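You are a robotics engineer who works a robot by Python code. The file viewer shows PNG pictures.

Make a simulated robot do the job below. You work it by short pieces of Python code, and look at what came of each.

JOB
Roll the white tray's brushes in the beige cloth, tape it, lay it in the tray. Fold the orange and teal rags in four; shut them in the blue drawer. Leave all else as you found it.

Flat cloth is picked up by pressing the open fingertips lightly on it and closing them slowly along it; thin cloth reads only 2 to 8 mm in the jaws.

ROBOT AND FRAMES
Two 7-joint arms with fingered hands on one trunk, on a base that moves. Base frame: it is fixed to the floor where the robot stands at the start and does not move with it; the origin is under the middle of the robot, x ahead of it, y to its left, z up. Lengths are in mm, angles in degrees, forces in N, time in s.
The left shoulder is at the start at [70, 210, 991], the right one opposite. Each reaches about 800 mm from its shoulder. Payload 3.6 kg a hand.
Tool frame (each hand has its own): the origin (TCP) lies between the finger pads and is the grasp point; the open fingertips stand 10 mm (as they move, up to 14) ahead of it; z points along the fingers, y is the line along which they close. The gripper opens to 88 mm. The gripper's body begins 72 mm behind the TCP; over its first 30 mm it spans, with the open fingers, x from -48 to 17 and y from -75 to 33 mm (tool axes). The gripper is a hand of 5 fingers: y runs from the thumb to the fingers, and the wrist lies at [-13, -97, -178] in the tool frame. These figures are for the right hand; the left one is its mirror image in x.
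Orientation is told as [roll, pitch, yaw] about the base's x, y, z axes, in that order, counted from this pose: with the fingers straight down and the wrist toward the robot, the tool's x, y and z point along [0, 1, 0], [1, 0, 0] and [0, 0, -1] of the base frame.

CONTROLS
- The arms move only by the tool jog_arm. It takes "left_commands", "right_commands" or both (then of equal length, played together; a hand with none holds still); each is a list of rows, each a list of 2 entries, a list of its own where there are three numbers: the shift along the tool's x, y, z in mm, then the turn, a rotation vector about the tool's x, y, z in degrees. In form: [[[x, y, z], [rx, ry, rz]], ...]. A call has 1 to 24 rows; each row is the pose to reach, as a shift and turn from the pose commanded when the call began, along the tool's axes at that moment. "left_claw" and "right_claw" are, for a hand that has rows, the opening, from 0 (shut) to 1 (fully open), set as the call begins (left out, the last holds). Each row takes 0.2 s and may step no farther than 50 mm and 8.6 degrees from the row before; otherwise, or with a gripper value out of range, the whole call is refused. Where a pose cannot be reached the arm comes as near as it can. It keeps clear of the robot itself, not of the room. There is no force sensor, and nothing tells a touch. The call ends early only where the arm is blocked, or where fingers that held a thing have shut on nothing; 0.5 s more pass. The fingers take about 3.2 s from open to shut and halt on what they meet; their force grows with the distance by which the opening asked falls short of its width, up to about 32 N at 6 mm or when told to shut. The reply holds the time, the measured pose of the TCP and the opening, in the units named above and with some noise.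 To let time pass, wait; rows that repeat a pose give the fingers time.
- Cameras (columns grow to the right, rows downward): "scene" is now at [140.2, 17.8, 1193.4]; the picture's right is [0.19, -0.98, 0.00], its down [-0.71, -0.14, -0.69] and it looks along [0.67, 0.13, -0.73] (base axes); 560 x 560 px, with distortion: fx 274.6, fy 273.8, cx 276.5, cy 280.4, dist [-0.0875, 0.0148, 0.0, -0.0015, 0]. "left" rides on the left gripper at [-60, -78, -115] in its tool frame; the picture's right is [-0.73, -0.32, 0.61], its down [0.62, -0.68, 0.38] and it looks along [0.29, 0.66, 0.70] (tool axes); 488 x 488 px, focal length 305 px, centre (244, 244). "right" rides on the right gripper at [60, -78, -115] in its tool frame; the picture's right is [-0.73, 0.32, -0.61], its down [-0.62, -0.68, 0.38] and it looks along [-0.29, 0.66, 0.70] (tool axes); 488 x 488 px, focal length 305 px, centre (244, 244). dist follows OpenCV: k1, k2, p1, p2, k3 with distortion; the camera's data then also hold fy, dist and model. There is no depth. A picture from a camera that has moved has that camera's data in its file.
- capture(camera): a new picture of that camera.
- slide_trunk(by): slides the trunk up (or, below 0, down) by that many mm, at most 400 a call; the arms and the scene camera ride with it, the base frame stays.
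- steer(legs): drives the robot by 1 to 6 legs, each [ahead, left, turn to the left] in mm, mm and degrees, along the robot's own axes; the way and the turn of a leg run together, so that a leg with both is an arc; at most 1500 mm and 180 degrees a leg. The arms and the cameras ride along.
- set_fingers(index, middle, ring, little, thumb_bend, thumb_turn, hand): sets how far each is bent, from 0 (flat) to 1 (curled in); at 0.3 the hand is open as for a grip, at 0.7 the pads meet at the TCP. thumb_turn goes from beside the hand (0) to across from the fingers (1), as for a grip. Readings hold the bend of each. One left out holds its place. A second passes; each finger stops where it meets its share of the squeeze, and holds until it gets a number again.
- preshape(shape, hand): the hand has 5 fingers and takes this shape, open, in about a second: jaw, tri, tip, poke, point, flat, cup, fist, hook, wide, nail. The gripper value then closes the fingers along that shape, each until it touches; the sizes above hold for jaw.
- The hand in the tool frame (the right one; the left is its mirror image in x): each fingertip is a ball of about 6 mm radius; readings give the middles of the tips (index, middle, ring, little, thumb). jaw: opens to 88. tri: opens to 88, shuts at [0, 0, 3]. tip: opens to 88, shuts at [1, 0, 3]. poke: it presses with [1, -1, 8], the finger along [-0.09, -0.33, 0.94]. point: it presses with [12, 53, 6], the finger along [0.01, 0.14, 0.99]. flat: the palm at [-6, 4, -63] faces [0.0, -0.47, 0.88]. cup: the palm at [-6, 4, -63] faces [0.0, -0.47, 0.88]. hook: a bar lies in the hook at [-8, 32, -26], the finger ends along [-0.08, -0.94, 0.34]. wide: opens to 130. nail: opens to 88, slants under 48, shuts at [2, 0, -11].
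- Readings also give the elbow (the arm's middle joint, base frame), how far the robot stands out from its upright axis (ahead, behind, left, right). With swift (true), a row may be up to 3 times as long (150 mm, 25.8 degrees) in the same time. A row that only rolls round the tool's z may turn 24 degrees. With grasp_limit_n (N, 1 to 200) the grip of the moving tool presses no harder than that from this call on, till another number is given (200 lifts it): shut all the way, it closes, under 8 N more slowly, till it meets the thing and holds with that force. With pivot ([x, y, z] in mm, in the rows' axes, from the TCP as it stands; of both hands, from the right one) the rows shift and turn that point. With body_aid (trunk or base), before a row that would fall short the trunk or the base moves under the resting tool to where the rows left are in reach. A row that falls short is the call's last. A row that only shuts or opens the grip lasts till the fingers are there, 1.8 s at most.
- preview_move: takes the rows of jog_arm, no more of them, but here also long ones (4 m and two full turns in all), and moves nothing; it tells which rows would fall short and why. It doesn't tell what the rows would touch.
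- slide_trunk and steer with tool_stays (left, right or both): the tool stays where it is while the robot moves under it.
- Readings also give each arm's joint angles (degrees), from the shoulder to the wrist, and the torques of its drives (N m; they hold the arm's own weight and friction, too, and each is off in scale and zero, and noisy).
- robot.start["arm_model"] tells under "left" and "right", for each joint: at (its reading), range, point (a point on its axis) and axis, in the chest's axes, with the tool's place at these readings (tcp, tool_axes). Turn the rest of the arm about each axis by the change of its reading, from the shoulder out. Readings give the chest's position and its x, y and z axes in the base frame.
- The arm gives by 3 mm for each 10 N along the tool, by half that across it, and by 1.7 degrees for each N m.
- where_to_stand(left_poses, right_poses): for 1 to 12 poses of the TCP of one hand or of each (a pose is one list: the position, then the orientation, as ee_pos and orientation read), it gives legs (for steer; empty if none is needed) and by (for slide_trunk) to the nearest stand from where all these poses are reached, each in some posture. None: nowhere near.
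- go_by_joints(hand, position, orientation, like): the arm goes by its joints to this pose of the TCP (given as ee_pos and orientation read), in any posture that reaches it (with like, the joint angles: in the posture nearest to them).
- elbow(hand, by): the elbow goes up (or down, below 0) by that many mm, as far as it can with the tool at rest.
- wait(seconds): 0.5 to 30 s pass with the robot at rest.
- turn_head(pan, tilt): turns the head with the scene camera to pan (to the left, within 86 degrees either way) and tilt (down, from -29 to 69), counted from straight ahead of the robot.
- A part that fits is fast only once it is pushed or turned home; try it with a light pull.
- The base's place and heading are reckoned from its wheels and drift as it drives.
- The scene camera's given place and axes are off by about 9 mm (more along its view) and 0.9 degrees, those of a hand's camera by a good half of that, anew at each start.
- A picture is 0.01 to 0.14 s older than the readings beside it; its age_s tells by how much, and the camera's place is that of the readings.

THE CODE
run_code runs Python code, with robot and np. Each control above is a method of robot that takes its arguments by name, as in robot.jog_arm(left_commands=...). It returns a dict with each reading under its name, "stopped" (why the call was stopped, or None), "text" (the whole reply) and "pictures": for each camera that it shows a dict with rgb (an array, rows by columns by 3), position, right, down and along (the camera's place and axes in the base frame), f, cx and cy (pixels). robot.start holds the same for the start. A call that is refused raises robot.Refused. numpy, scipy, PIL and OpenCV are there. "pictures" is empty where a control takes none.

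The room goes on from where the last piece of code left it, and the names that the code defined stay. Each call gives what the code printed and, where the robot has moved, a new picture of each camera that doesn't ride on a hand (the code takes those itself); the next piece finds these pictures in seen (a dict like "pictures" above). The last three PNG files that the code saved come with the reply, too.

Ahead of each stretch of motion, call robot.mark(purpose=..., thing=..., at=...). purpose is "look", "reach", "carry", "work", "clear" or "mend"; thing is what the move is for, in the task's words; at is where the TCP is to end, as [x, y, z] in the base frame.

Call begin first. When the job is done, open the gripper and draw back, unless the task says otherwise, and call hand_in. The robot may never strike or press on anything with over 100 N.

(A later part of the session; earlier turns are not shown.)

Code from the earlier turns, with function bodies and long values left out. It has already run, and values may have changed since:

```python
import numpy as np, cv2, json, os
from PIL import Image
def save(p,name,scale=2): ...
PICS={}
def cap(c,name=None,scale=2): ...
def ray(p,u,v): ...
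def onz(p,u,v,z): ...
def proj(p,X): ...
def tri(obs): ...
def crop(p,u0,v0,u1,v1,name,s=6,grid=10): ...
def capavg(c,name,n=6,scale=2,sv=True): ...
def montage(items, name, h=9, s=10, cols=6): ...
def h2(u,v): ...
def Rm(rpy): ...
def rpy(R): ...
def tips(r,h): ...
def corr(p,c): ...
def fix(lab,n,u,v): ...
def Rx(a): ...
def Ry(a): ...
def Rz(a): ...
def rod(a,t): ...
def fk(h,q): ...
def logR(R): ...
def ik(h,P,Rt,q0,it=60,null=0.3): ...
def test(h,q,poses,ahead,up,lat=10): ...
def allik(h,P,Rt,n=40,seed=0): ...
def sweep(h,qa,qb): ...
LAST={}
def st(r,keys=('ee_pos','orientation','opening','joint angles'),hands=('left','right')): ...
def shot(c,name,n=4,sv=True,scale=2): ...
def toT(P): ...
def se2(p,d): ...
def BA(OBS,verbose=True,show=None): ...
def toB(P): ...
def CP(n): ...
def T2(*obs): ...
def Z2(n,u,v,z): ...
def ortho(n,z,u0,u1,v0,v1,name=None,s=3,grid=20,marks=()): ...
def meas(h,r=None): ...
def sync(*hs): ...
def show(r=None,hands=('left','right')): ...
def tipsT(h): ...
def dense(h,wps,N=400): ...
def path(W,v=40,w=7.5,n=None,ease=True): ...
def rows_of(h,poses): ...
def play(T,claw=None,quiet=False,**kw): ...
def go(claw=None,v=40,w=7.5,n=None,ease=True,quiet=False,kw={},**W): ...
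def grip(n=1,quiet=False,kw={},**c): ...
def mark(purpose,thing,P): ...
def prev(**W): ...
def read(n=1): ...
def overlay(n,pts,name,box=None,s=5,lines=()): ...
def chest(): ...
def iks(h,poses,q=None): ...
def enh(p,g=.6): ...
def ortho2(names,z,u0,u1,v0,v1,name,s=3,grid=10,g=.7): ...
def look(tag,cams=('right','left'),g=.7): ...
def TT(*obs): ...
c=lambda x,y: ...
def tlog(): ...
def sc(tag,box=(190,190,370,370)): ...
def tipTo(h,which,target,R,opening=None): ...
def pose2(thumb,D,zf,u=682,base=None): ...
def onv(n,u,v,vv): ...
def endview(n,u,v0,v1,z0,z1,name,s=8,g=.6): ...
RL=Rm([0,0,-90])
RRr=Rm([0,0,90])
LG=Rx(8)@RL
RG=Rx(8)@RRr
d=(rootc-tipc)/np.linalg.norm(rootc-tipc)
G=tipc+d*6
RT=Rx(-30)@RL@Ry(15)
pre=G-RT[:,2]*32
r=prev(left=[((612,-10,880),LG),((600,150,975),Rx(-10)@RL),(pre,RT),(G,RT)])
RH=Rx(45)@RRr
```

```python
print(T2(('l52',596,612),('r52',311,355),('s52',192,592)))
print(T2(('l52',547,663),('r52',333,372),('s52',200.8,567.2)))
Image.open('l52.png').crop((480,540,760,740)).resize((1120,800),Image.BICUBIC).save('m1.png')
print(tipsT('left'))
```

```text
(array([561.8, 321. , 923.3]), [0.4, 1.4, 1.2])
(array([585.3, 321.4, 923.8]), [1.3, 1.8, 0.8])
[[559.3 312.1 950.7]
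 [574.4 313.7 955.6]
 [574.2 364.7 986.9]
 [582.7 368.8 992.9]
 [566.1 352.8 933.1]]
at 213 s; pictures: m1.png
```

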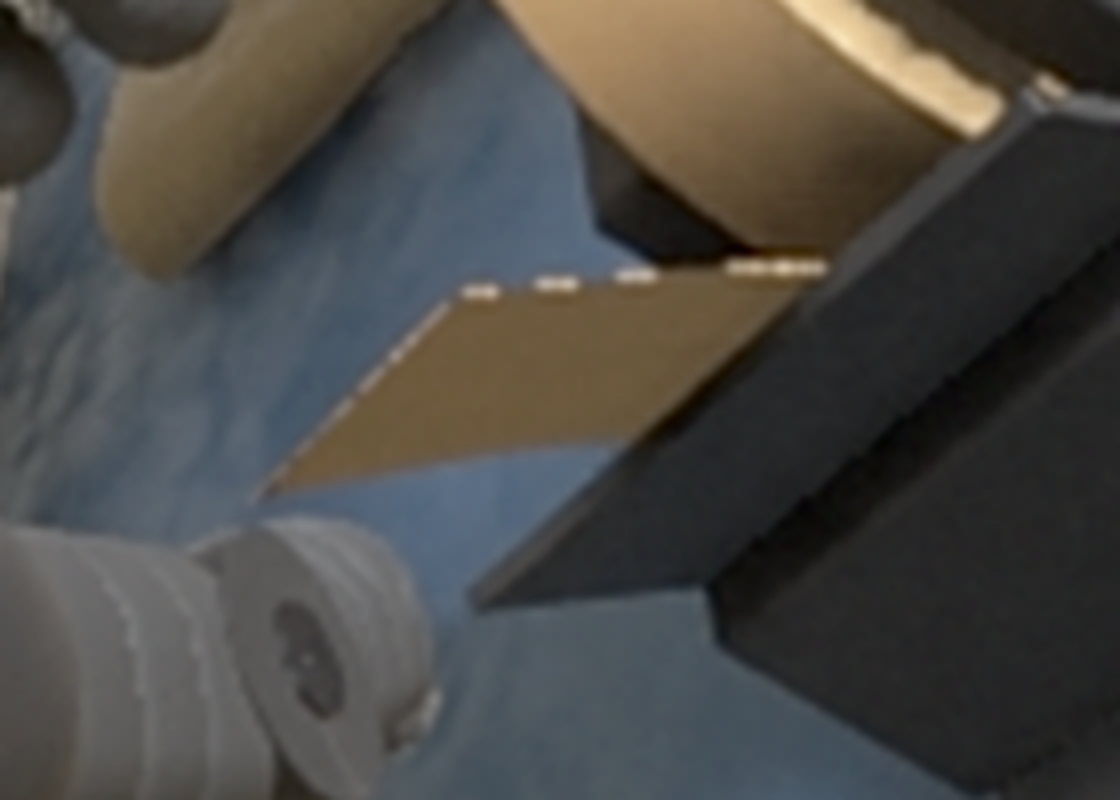

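```python
tipc=np.array([573.5,321.4,923.5]); PIN=tipc+d*10; G=PIN-RT[:,2]*3
mark('reach','tape strip',G)
go(left=[(G,RT)],n=4)
grip(left=0,kw=dict(grasp_limit_n=14))
print(tipsT('left')[[0,1,4]])
look('53',('left',))
mark('work','tape strip',(573,296,962))
go(left=[(G+[0,-9,12],Rx(4)@RT),(G+[0,-16,28],Rx(6)@RT),(G+[0,-21,46],Rx(3)@RT)],n=7)
look('54',('left','right'))
sc('54',(40,200,220,380))
```

```text
t 214.4 stopped None
  left [573.4 316.4 918.4] [ 14.9 -30.  -89.9] open 30.1 err [ 0.6 -0.3  0.3] q [  77   99 -101  112  161  -57 -118]
t 216.8 stopped None
  left [572.8 315.8 918.4] [ 14.9 -30.  -89.9] open 0.0 err [-0.  -0.9  0.3] q [  77   99 -101  112  161  -57 -118]
[[568.8 312.1 916.4]
 [581.5 314.5 917.4]
 [574.8 320.8 912.8]]
t 218.9 stopped None
  left [572.9 295.3 964.4] [ 14.8 -27.2 -90. ] open 0.0 err [ 0.1 -0.4  0.3] q [  79  101  -93  120  154  -56 -104]
at 224 s; pictures: scene, l54.png, r54.png, c1.png
```

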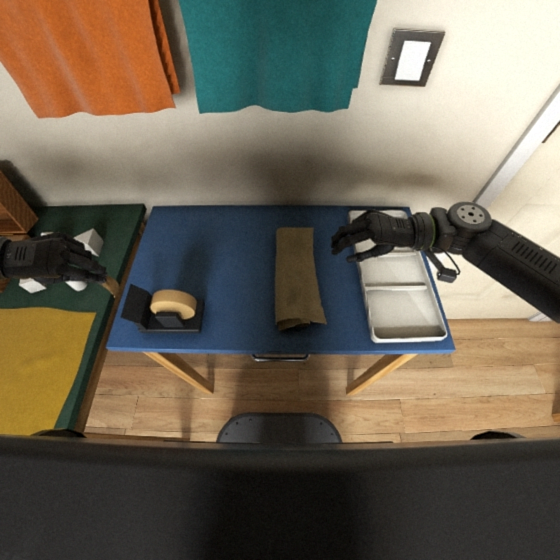

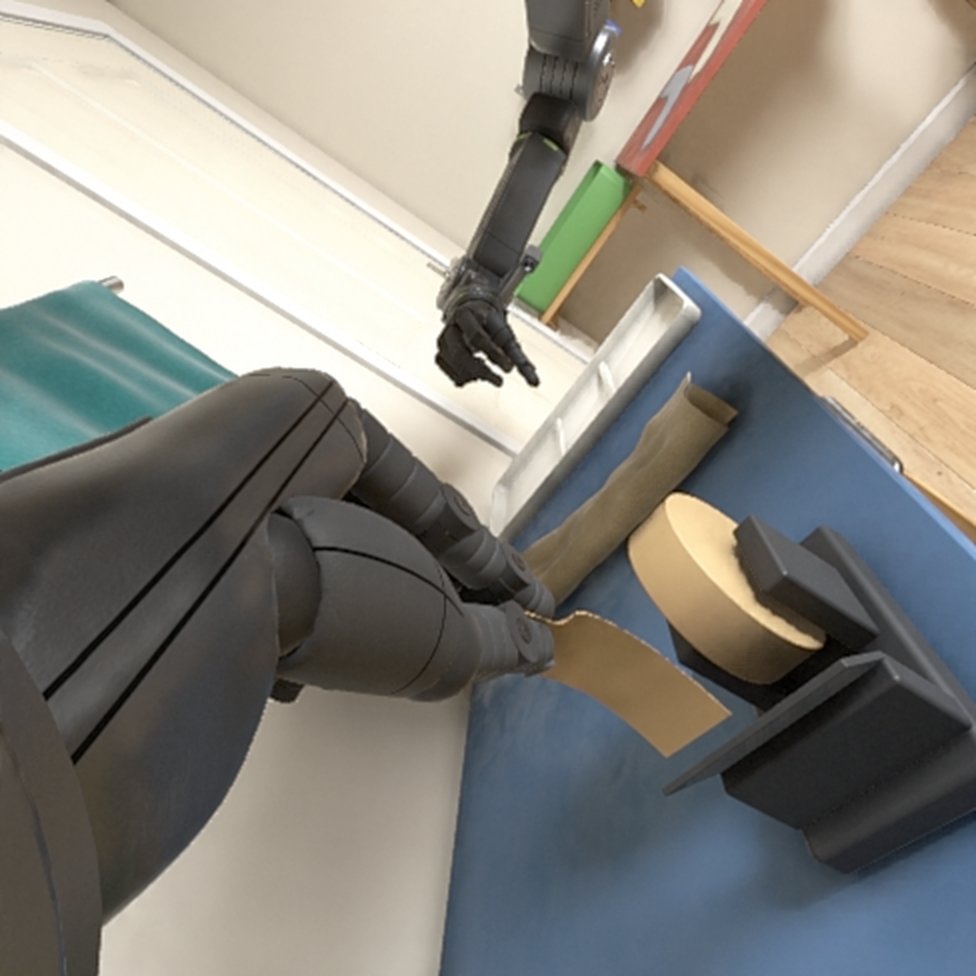

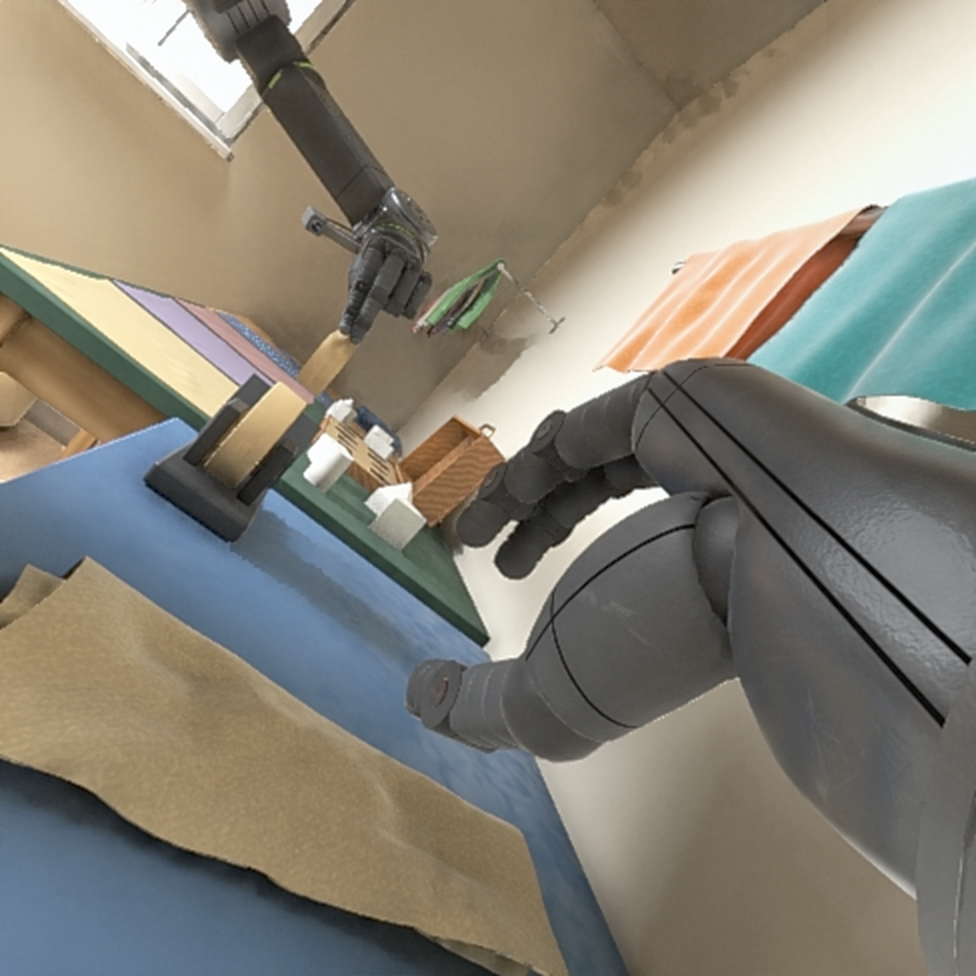

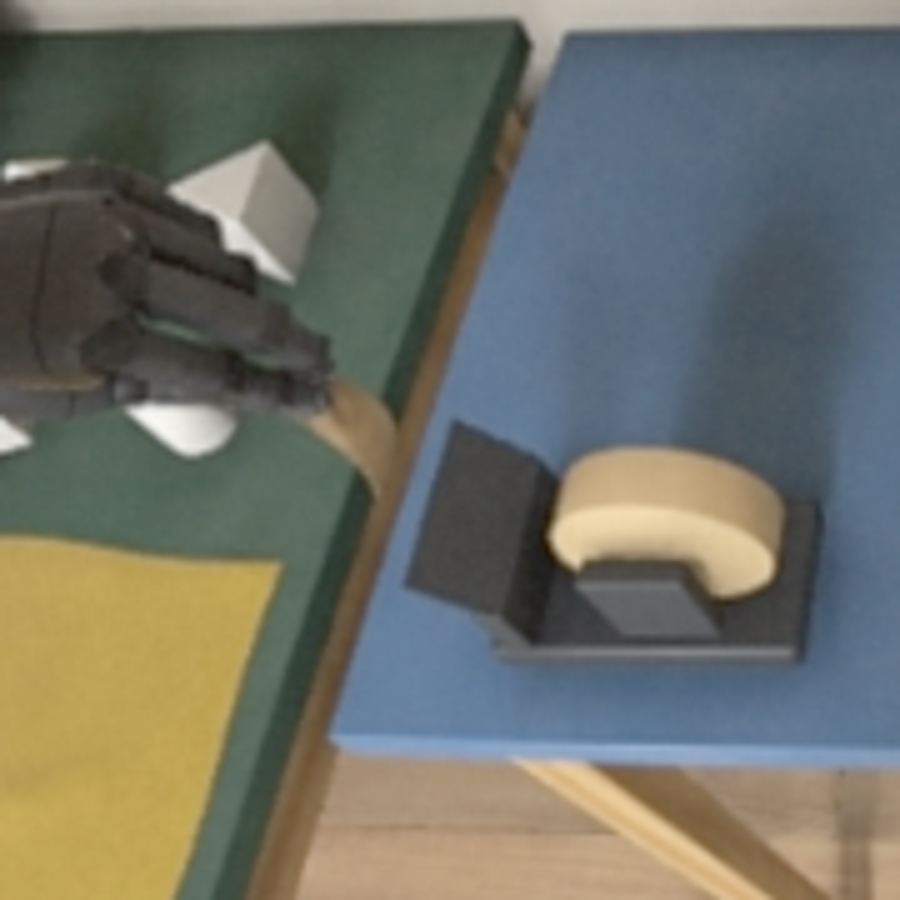

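```python
ims=[]
for i in range(3):
    p=shot('left','t%d'%i,n=1,sv=False)
    ims.append(np.array(Image.fromarray(enh(PICS['t%d'%i],.7)['rgb']).crop((240,270,390,410)).resize((600,560),Image.BICUBIC)))
Image.fromarray(np.hstack(ims)).save('m1.png')
look('55',('left','right'))
sc('55',(70,240,160,330))
```

```text
at 234 s; pictures: l55.png, r55.png, c1.png
```

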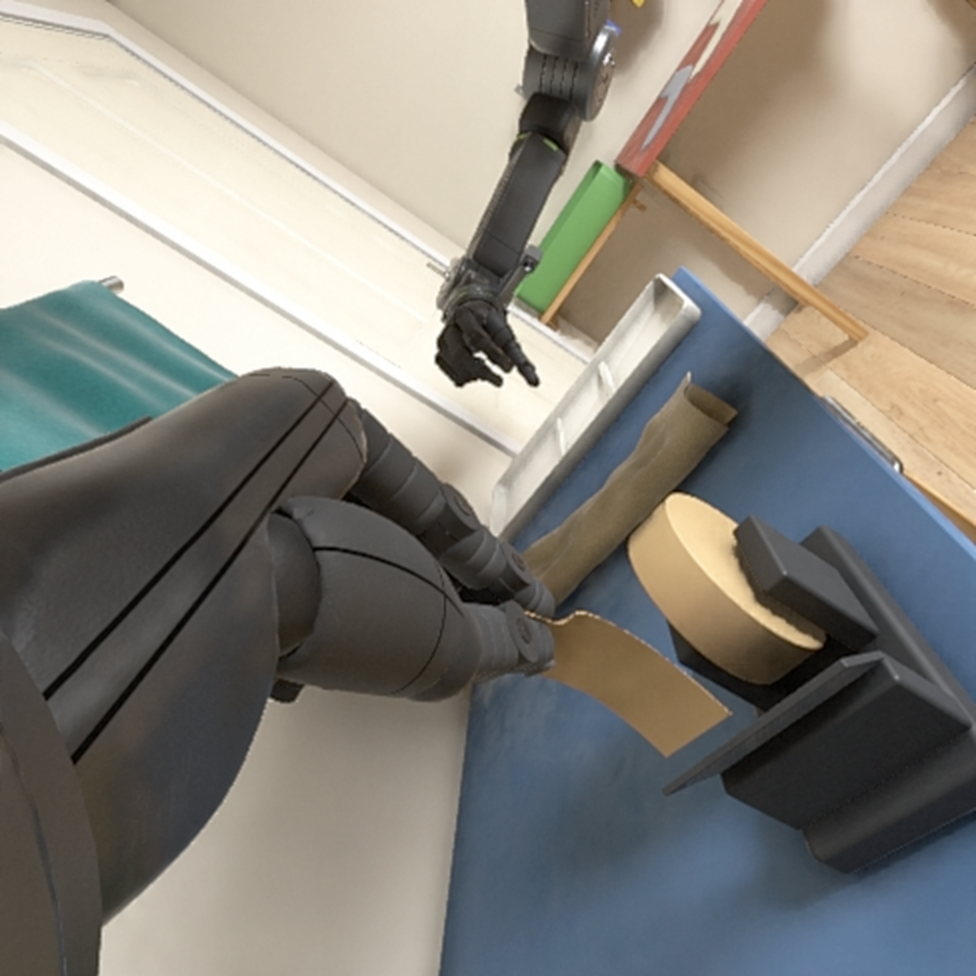

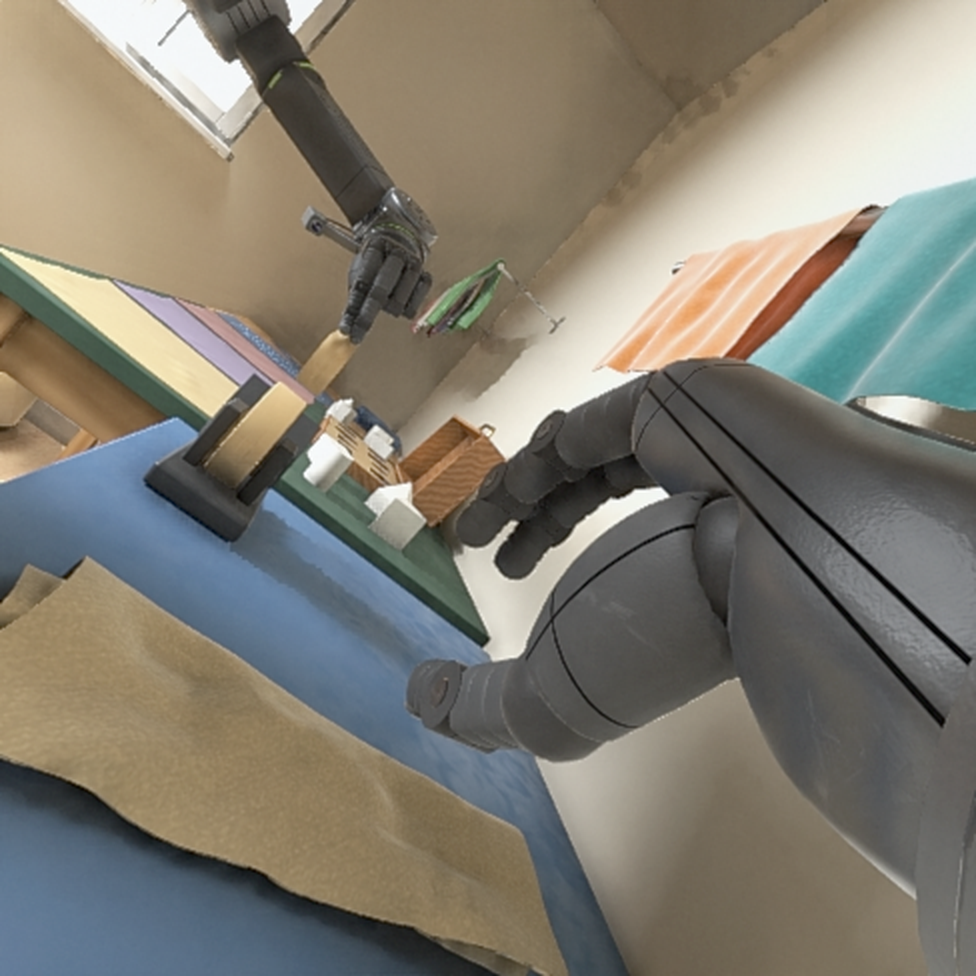

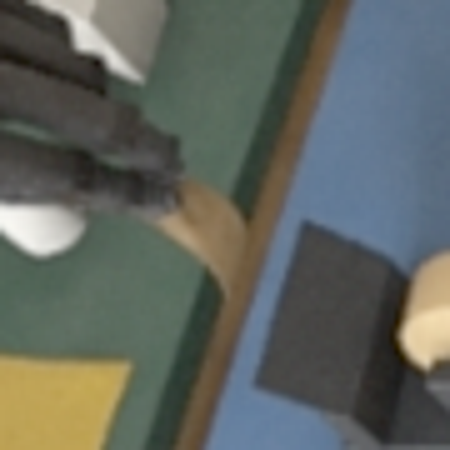

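```python
print(T2(('l55',731,714),('s55',230.4,600)))
print(T2(('l55',668,757),('s55',238,580)))
Image.open('r55.png').crop((260,300,400,440)).resize((840,840),Image.BICUBIC).save('m1.png')
Image.open('l55.png').crop((480,560,760,780)).resize((1120,880),Image.BICUBIC).save('m2.png')
print(tipsT('left')[[0,1,4]])
```

```text
(array([565.3, 299. , 900.6]), [0.4, 0.4])
(array([587.2, 298.9, 900.8]), [1.9, 1.9])
[[570.9 292.9 962.5]
 [583.1 292.8 961.5]
 [575.  300.7 959. ]]
at 234 s; pictures: m1.png, m2.png
```

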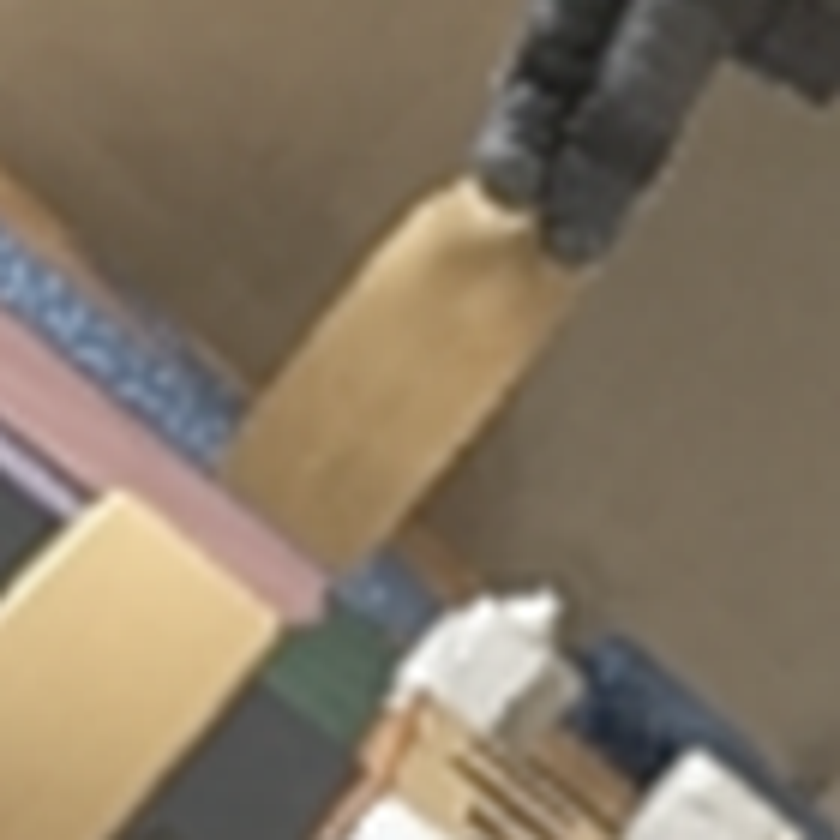

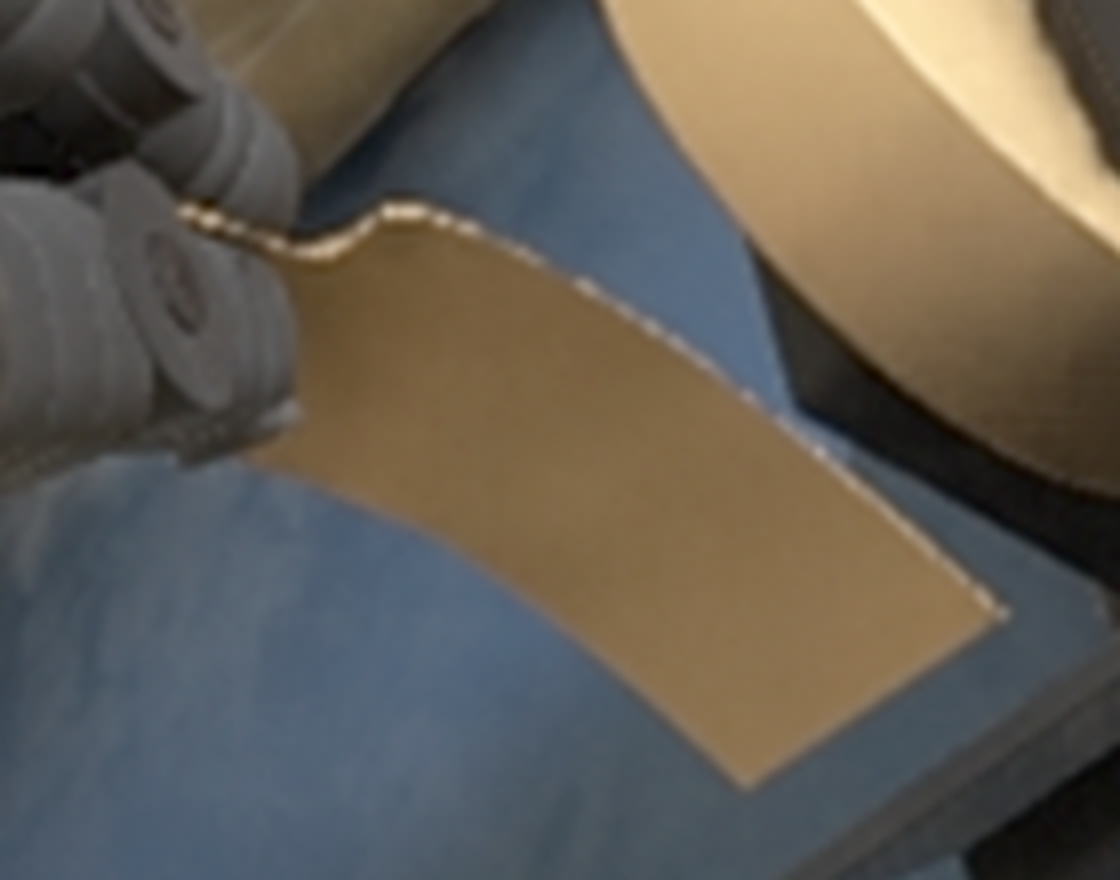

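```python
q=None
print('from 90 up'); iks('right',[((683,-10,825),Rm([0,0,y])) for y in range(90,211,20)])
print('from 90 down'); iks('right',[((683,-10,825),Rm([0,0,y])) for y in range(90,-111,-20)])
ortho2(['r52','s52','l54'],812,520,840,-110,50,'o1.png',s=3)
```

```text
from 90 up
   right [683 -10 825] q [ 66.  35. -83.  98.  89. -54. -34.] err 0.0 0.0 elbow [ 540. -353. 1035.] wrist [ 696. -107. 1003.]
   right [683 -10 825] q [ 70.  30. -87.  89. 105. -61. -61.] err 0.0 0.0 elbow [ 557. -330. 1048.] wrist [ 728.  -97. 1003.]
   right [683 -10 825] q [ 76.  24. -94.  79. 117. -70. -84.] err 0.0 0.0 elbow [ 577. -299. 1069.] wrist [ 755.  -76. 1003.]
   right [683 -10 825] q [  82.   16. -103.   70.  125.  -79. -104.] err 0.0 0.0 elbow [ 591. -260. 1090.] wrist [ 773.  -48. 1003.]
   right [683 -10 825] q [  93.    5. -126.   63.  144.  -81. -129.] err 0.0 0.0 elbow [ 601. -201. 1140.] wrist [ 781.  -14. 1003.]
   right [683 -10 825] q [ 101.   -9. -147.   61.  159.  -81. -153.] err 1.7 0.9 elbow [ 593. -138. 1175.] wrist [ 772.   17. 1004.]
   right [683 -10 825] q [ 103.  -12. -147.   65.  150.  -81. -165.] err 4.2 2.5 elbow [ 588. -122. 1185.] wrist [ 750.   43. 1006.]
from 90 down
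   right [683 -10 825] q [ 66.  35. -83.  98.  89. -54. -34.] err 0.0 0.0 elbow [ 540. -353. 1035.] wrist [ 696. -107. 1003.]
   right [683 -10 825] q [ 63.  38. -83. 106.  69. -50.  -2.] err 0.0 0.0 elbow [ 529. -365. 1028.] wrist [ 662. -105. 1003.]
   right [683 -10 825] q [ 64.  38. -86. 113.  49. -54.  31.] err 0.0 0.0 elbow [ 529. -366. 1029.] wrist [ 630.  -92. 1003.]
   right [683 -10 825] q [ 71.  35. -95. 116.  36. -63.  64.] err 0.0 0.0 elbow [ 547. -352. 1051.] wrist [ 605.  -69. 1003.]
   right [683 -10 825] q [  84.   27. -110.  116.   35.  -72.   96.] err 0.0 0.0 elbow [ 577. -315. 1100.] wrist [ 590.  -39. 1003.]
   right [683 -10 825] q [  96.   15. -123.  113.   46.  -76.  123.] err 0.0 0.0 elbow [ 596. -255. 1155.] wrist [ 585.   -6. 1003.]
   right [683 -10 825] q [ 102.    4. -129.  107.   63.  -77.  142.] err 0.0 0.0 elbow [ 598. -199. 1188.] wrist [ 593.   27. 1003.]
   right [683 -10 825] q [ 105.   -4. -132.   99.   80.  -78.  153.] err 0.0 0.0 elbow [ 592. -158. 1202.] wrist [ 611.   56. 1003.]
   right [683 -10 825] q [ 106.   -9. -135.   90.   97.  -79.  161.] err 0.0 0.0 elbow [ 586. -131. 1203.] wrist [ 638.   77. 1003.]
   right [683 -10 825] q [ 105.  -13. -138.   80.  112.  -81.  168.] err 0.0 0.0 elbow [ 583. -114. 1197.] wrist [ 670.   87. 1003.]
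   right [683 -10 825] q [ 106.  -18. -147.   71.  133.  -80.  172.] err 0.0 0.0 elbow [ 575.  -91. 1198.] wrist [ 704.   85. 1003.]
at 234 s; pictures: o1.png
```

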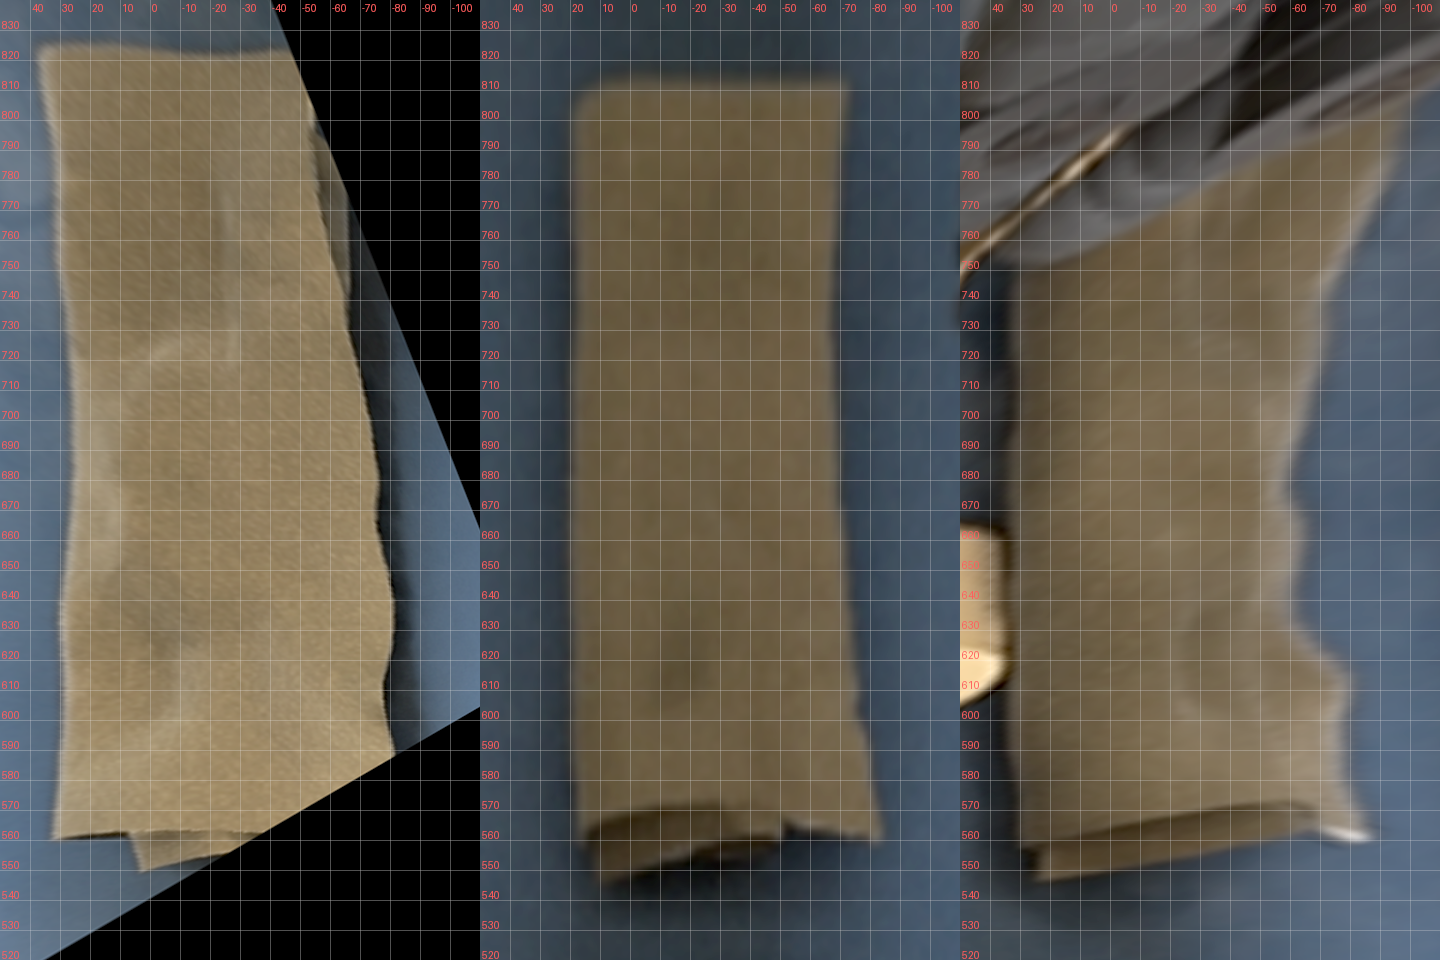

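```python
print(list(PICS.keys()))
```

```text
['scene0', 'left0', 'right0', 's1', 's2', 's3', 'r1', 'l1', 'l2', 's4', 'r2', 'l3', 'r3', 'r4', 'l4', 's5', 'r5', 'l5', 's6', 'r6', 's7', 'r7', 's8', 'l6', 'r8', 'r9', 's9', 'r10', 's10', 'r11', 's11', 'r12', 'l12', 's12', 'r13', 'l13', 's13', 'r14', 'l14', 'r15', 'l15', 'r16', 'l16', 'r17', 'l17', 's17', 'r18', 'l18', 's18', 'r19', 'l19', 's19', 'r20', 'l20', 's20', 'r21', 'l21', 'r22', 'l22', 's22', 'r23', 'l23', 's23', 'r24', 'l24', 'r25', 'l25', 's25', 'r26', 'l26', 's26', 'r27', 'l27', 's27', 'r28', 'l28', 's28', 'r29', 'r30', 'l30', 's30', 'r31', 'l31', 's31', 'r32', 'l32', 'r33', 'l33', 'r34', 'l34', 's34', 'r35', 'l35', 's35', 'r36', 'l36', 's36', 'r37', 'l37', 'r38', 'l38', 's38', 'l39', 'r40', 'l40', 's40', 'r41', 'l41', 's41', 'l42', 'r42', 's42', 'l43', 'l44', 'r44', 'l45', 'r45', 's45', 'l46', 'r46', 's46', 'l47', 'r47', 's47', 'l48', 'r48', 's48', 'l49', 'r49', 'l50', 'r50', 's50', 'l51', 'r51', 's51', 'l52', 'r52', 's52', 'l53', 'l54', 'r54', 's54', 't0', 't1', 't2', 'l55', 'r55', 's55']
at 234 s; pictures: none, as the robot has not moved
```

```python
ortho2(['s12','s13','l13','l12'],808,520,840,-200,-40,'o1.png',s=3)
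```

```text
at 234 s; pictures: o1.png
```

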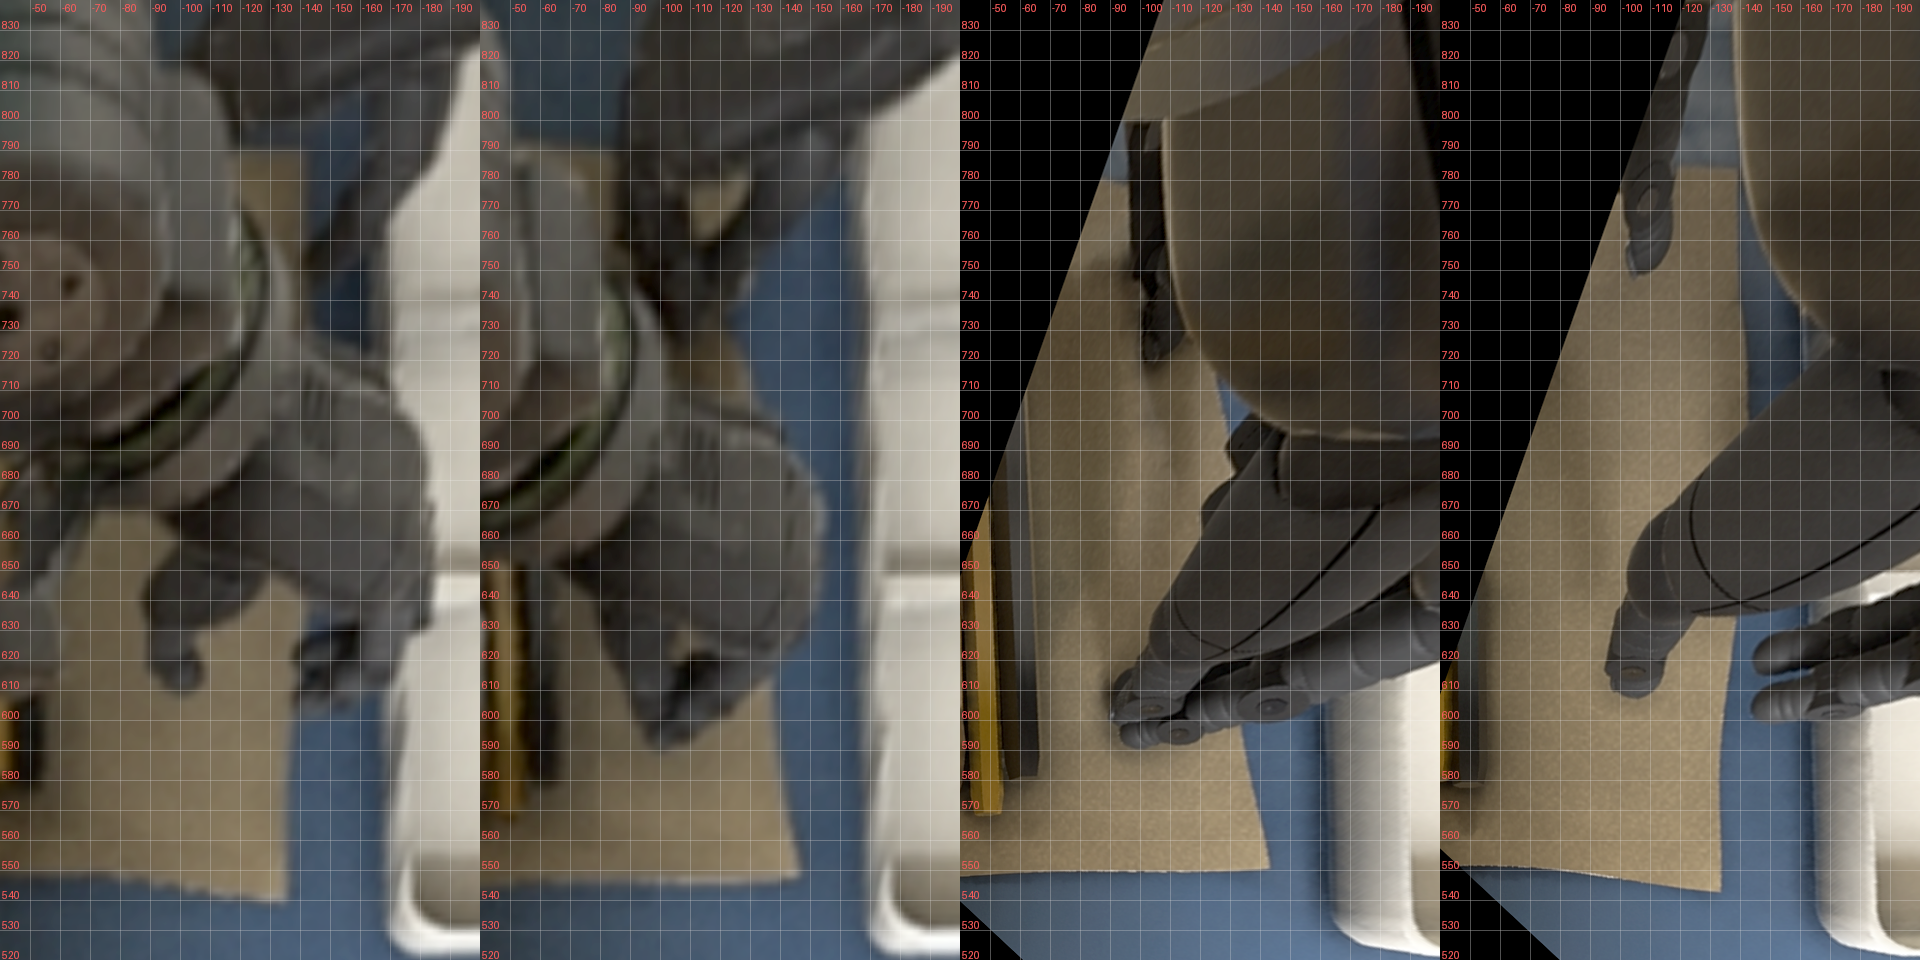

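```python
ortho2(['s10','s11','r11','r10'],808,520,840,-90,50,'o1.png',s=3)
```

```text
at 234 s; pictures: o1.png
```

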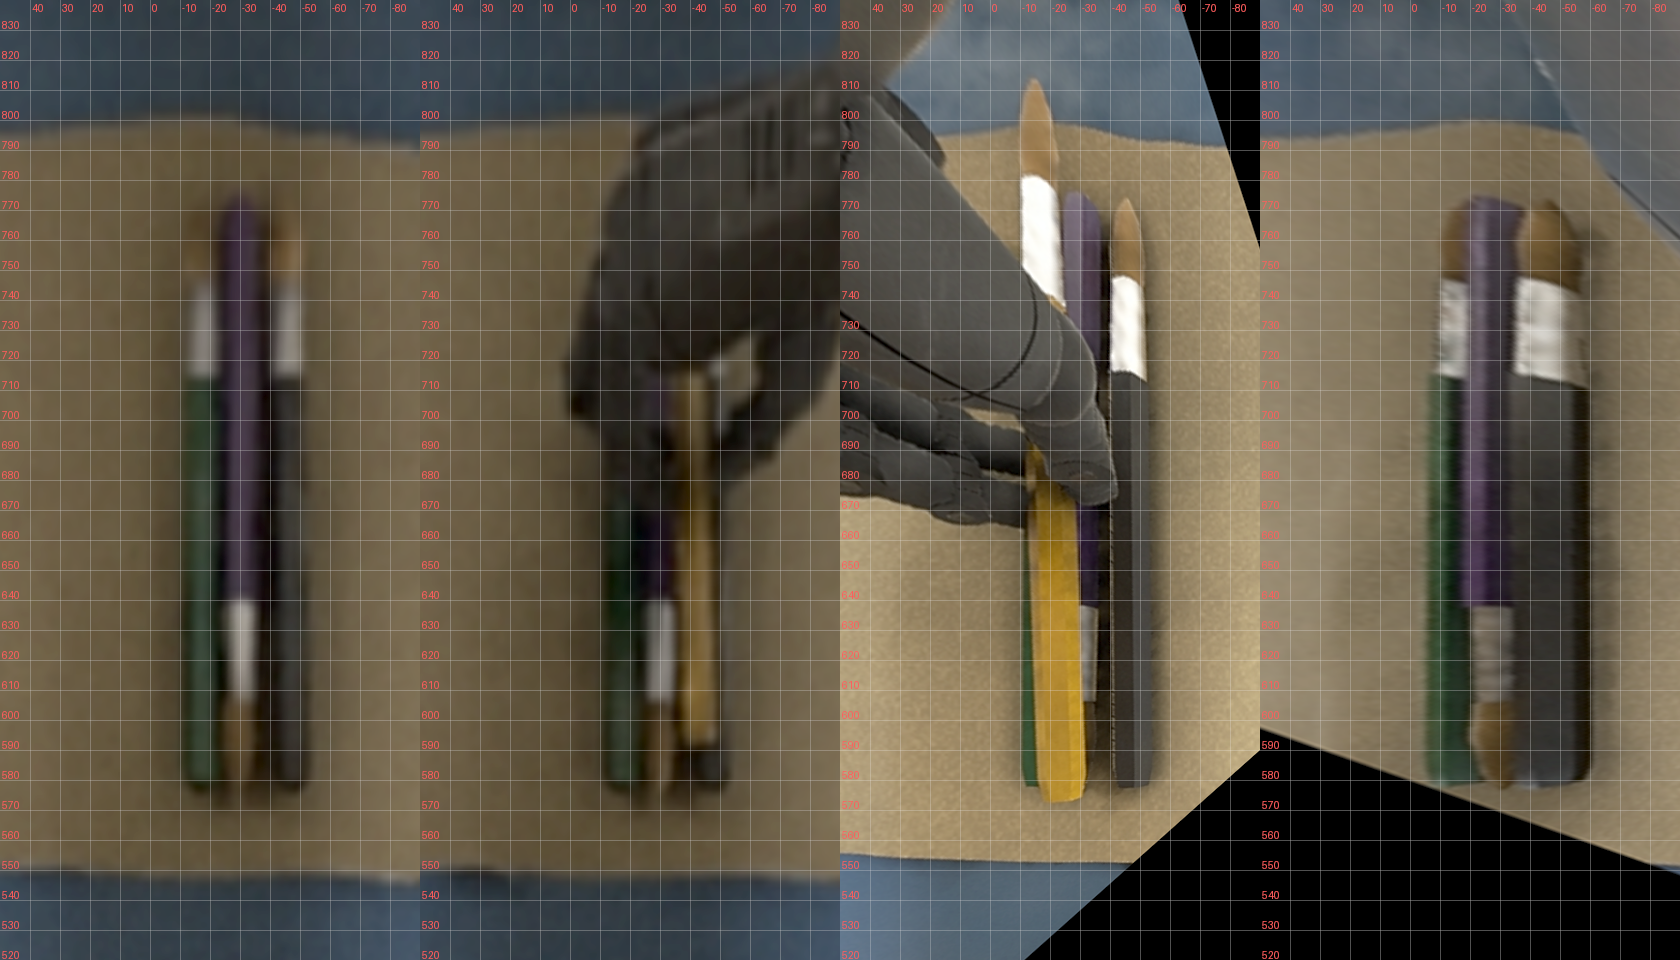

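```python
Y=lambda y:Rm([0,0,y])
TW=[((683,-7,820.5),Y(170)),((685,-7,820.5),Y(140)),((688,-8,820.5),Y(110)),((692,-10,820.5),Y(80)),((696,-20,820.5),Y(50)),((699,-42,820.5),Y(20)),((700,-72,820.5),Y(-10))]
print(prev(right=[((672,-50,880),Rx(20)@Y(135)),((683,-7,850),Y(170))]+TW))
print(prev(left=[((640,230,990),Rx(-38)@RL@Ry(15)),((722,60,930),Rx(-52)@RL@Ry(15)),((725,-25,870),Rx(-52)@RL@Ry(15)),((725,12,830),Rx(-45)@RL@Ry(15))]))
iks('left',[((640,230,990),Rx(-38)@RL@Ry(15)),((722,60,930),Rx(-52)@RL@Ry(15)),((725,-25,870),Rx(-52)@RL@Ry(15)),((725,12,830),Rx(-45)@RL@Ry(15))])
```

```text
right hand would fall short: row 7 (row 7: joint 3, 5 at its end (1 is at the shoulder); short by 7.0 mm and 19.0 degrees; another posture of the arm reaches the last pose; with body_aid the robot looks for a place from which the rows are in reach)
right fingertips at the last pose, as now bent (base frame): [[722.0, 80.0, 817.0], [722.0, 65.0, 817.0], [694.0, 51.0, 866.0], [695.0, 42.0, 872.0], [677.0, 72.0, 818.0]]
every row is in reach
left fingertips at the last pose, as now bent (base frame): [[706.0, 156.0, 828.0], [717.0, 159.0, 829.0], [704.0, 204.0, 869.0], [712.0, 210.0, 873.0], [710.0, 163.0, 824.0]]
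   left [640 230 990] q [  5.  63.  -0. 113. 132. -63. -77.] err 0.0 0.0 elbow [ 331.  493. 1005.] wrist [ 606.  414. 1068.]
   left [722  60 930] q [ 22.  28. -21.  98. 112. -57. -78.] err 0.0 0.0 elbow [420. 354. 895.] wrist [688. 258. 961.]
   left [725 -25 870] q [ 22.  16. -28.  89. 106. -52. -86.] err 0.0 0.0 elbow [426. 293. 873.] wrist [691. 173. 901.]
   left [725  12 830] q [ 22.  21. -29.  87. 105. -54. -88.] err 0.0 0.0 elbow [422. 319. 880.] wrist [691. 204. 885.]
at 237 s; pictures: scene
```

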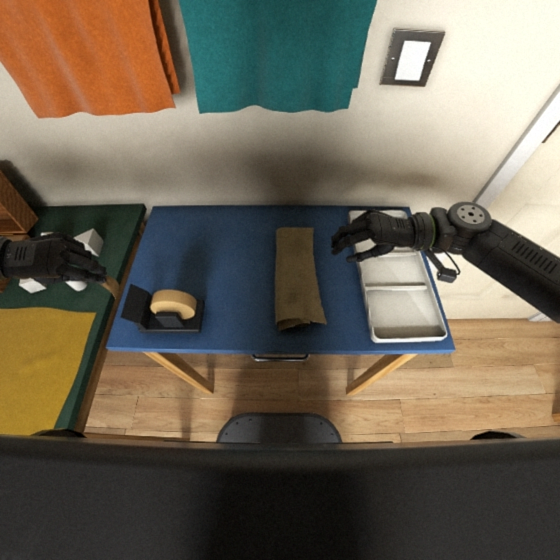

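```python
TW=[((683,-6,820.5),Y(-8)),((685,-6,820.5),Y(22)),((688,-7,820.5),Y(52)),((692,-9,820.5),Y(82)),((696,-18,820.5),Y(112)),((699,-42,820.5),Y(142)),((700,-72,820.5),Y(172))]
print(prev(right=[((672,-50,880),Rx(20)@Y(45)),((683,-6,855),Y(-8))]+TW+[((700,-72,850),Y(170)),((715,-72,860),Y(130)),((725,-72,850),Rx(15)@Y(90))]))
print(toT(LAST['right_elbow']),toT(LAST['left_elbow']))
```

```text
right hand would fall short: row 6 (row 6: joint 3 at its end (1 is at the shoulder); short by 2.0 mm and 12.0 degrees; another posture of the arm reaches the last pose; with body_aid the robot looks for a place from which the rows are in reach)
right fingertips at the last pose, as now bent (base frame): [[713.0, 98.0, 853.0], [727.0, 101.0, 853.0], [748.0, 65.0, 893.0], [757.0, 65.0, 899.0], [729.0, 56.0, 842.0]]
[ 416.3 -457.7 1020. ] [ 260.9  525.8 1145. ]
at 241 s; pictures: scene
```

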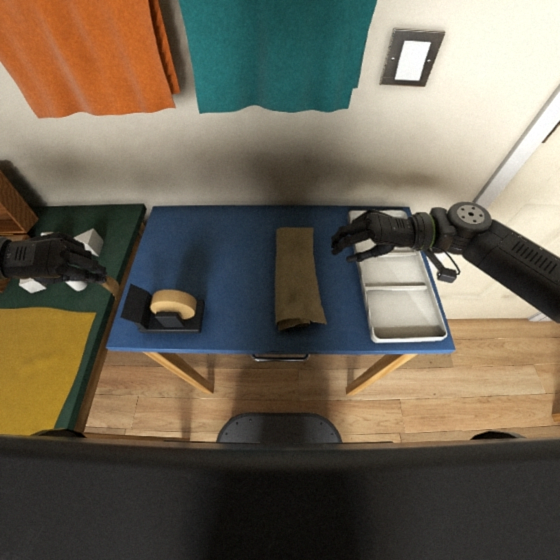

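```python
def off(W,dz): return [(np.array(p,float)-[0,0,dz],R) for p,R in W]
W1=[((672,-50,880),Rx(20)@Y(45)),((683,-6,855),Y(-8))]+TW+[((700,-72,850),Y(170)),((715,-72,860),Y(130)),((725,-72,850),Rx(15)@Y(90))]
TW2=[((683,-7,820.5),Y(170)),((685,-7,820.5),Y(140)),((688,-8,820.5),Y(110)),((692,-10,820.5),Y(80)),((696,-20,820.5),Y(50)),((699,-42,820.5),Y(20)),((700,-72,820.5),Y(-10))]
W2=[((672,-50,880),Rx(20)@Y(135)),((683,-7,850),Y(170))]+TW2+[((700,-72,850),Y(-10)),((715,-72,860),Y(40)),((725,-72,850),Rx(15)@Y(90))]
for dz in(60,120):
    for nm,W in(('ccw',W1),('cw',W2)):
        print(dz,nm,prev(right=off(W,dz)).split('\n')[0])
```

```text
60 ccw every row is in reach
60 cw right hand would fall short: row 7, 8, 9, 10, 11, 12 (row 7: joint 3, 5 at its end (1 is at the shoulder); short by 5.0 mm and 16.0 degrees; another posture of the arm reaches the last pose; with body_aid the robot looks for a place from which the rows are in reach)
120 ccw every row is in reach
120 cw right hand would fall short: row 7, 8, 9, 10, 11, 12 (row 7: joint 3, 5 at its end (1 is at the shoulder); short by 2.0 mm and 8.0 degrees; another posture of the arm reaches the last pose; with body_aid the robot looks for a place from which the rows are in reach)
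at 245 s; pictures: scene
```

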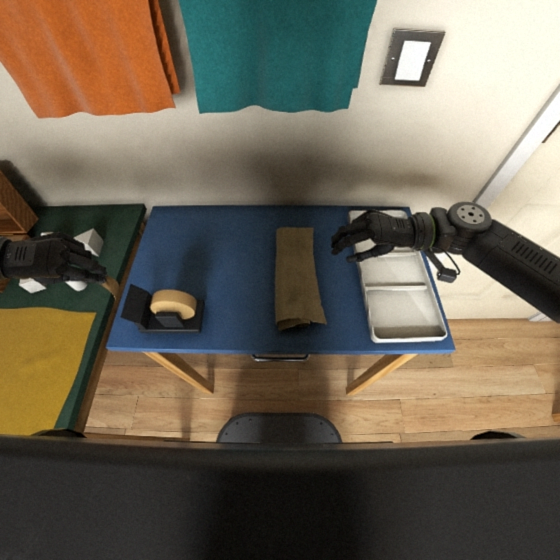

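```python
mark('reach','beige cloth roll',(683,-6,821))
r=robot.slide_trunk(by=100); st(r); sync(); show(r)
RW=Rx(-45)@RL@Ry(15)
Wr=[((668,-60,940),Rx(22)@Y(48)),((683,-8,865),Y(-6)),((683,-6,820.5),Y(-8))]
Wl=[((620,250,1030),Rx(-33)@RL@Ry(15)),((680,200,985),Rx(-40)@RL@Ry(15)),((715,175,950),RW)]
print(prev(right=Wr+TW[1:]).split('\n')[0])
print(prev(left=Wl+[((725,-25,870),Rx(-52)@RL@Ry(15)),((725,12,830),RW)]).split('\n')[0])
```

```text
t 246.6 stopped None
  left [[500.5, 406.0, 1063.4], [14.8, -27.2, -78.2], 0.0, [80.1, 101.1, -94.3, 119.7, 154.0, -55.7, -104.1]]
  right [[657.6, 30.0, 1024.0], [-0.3, -45.0, 101.8], 32.8, [39.5, 60.7, -55.2, 104.7, 149.3, -51.5, -90.5]]
t 246.6 stopped None
  left [ 572.9  295.2 1063.4] [ 14.8 -27.2 -90. ] open 0.0 err [0. 0. 0.] q [  80  101  -94  120  154  -56 -104]
  right [ 649.9 -104.9 1024. ] [ -0.3 -45.   90. ] open 32.8 err [0. 0. 0.] q [ 40  61 -55 105 149 -52 -90]
every row is in reach
every row is in reach
at 247 s; pictures: scene
```

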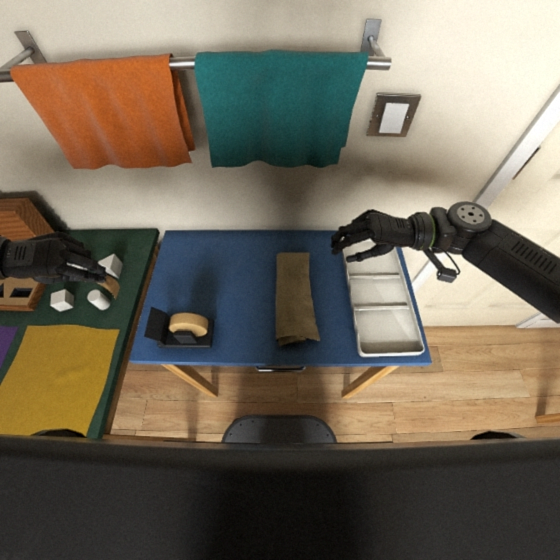

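```python
shot('scene','s56',n=3,sv=False)
mark('reach','beige cloth roll',(683,-6,821))
go(left=Wl,right=Wr,claw={'right':76},n=18,kw={})
print(tipsT('right')[[0,1,4]], toT(LAST['left_elbow']))
shot('left','l57',n=1); shot('right','r57',n=1)
```

```text
t 255.7 stopped None
  left [715.5 176.2 950.6] [ 15.5 -44.7 -90.4] open 0.0 err [0.5 1.2 0.6] q [  39   58  -62   87  160  -51 -117]
  right [681.5  -5.1 822.2] [ 0.   0.2 -7.8] open 76.3 err [-1.5  0.9  1.7] q [  75   16 -119  102   29  -76  118]
[[725.9  -3.9 818.6]
 [723.9 -18.  819.5]
 [637.3   0.9 819.7]] [ 420.6  463.9 1106. ]
at 256 s; pictures: scene, l57.png, r57.png
```

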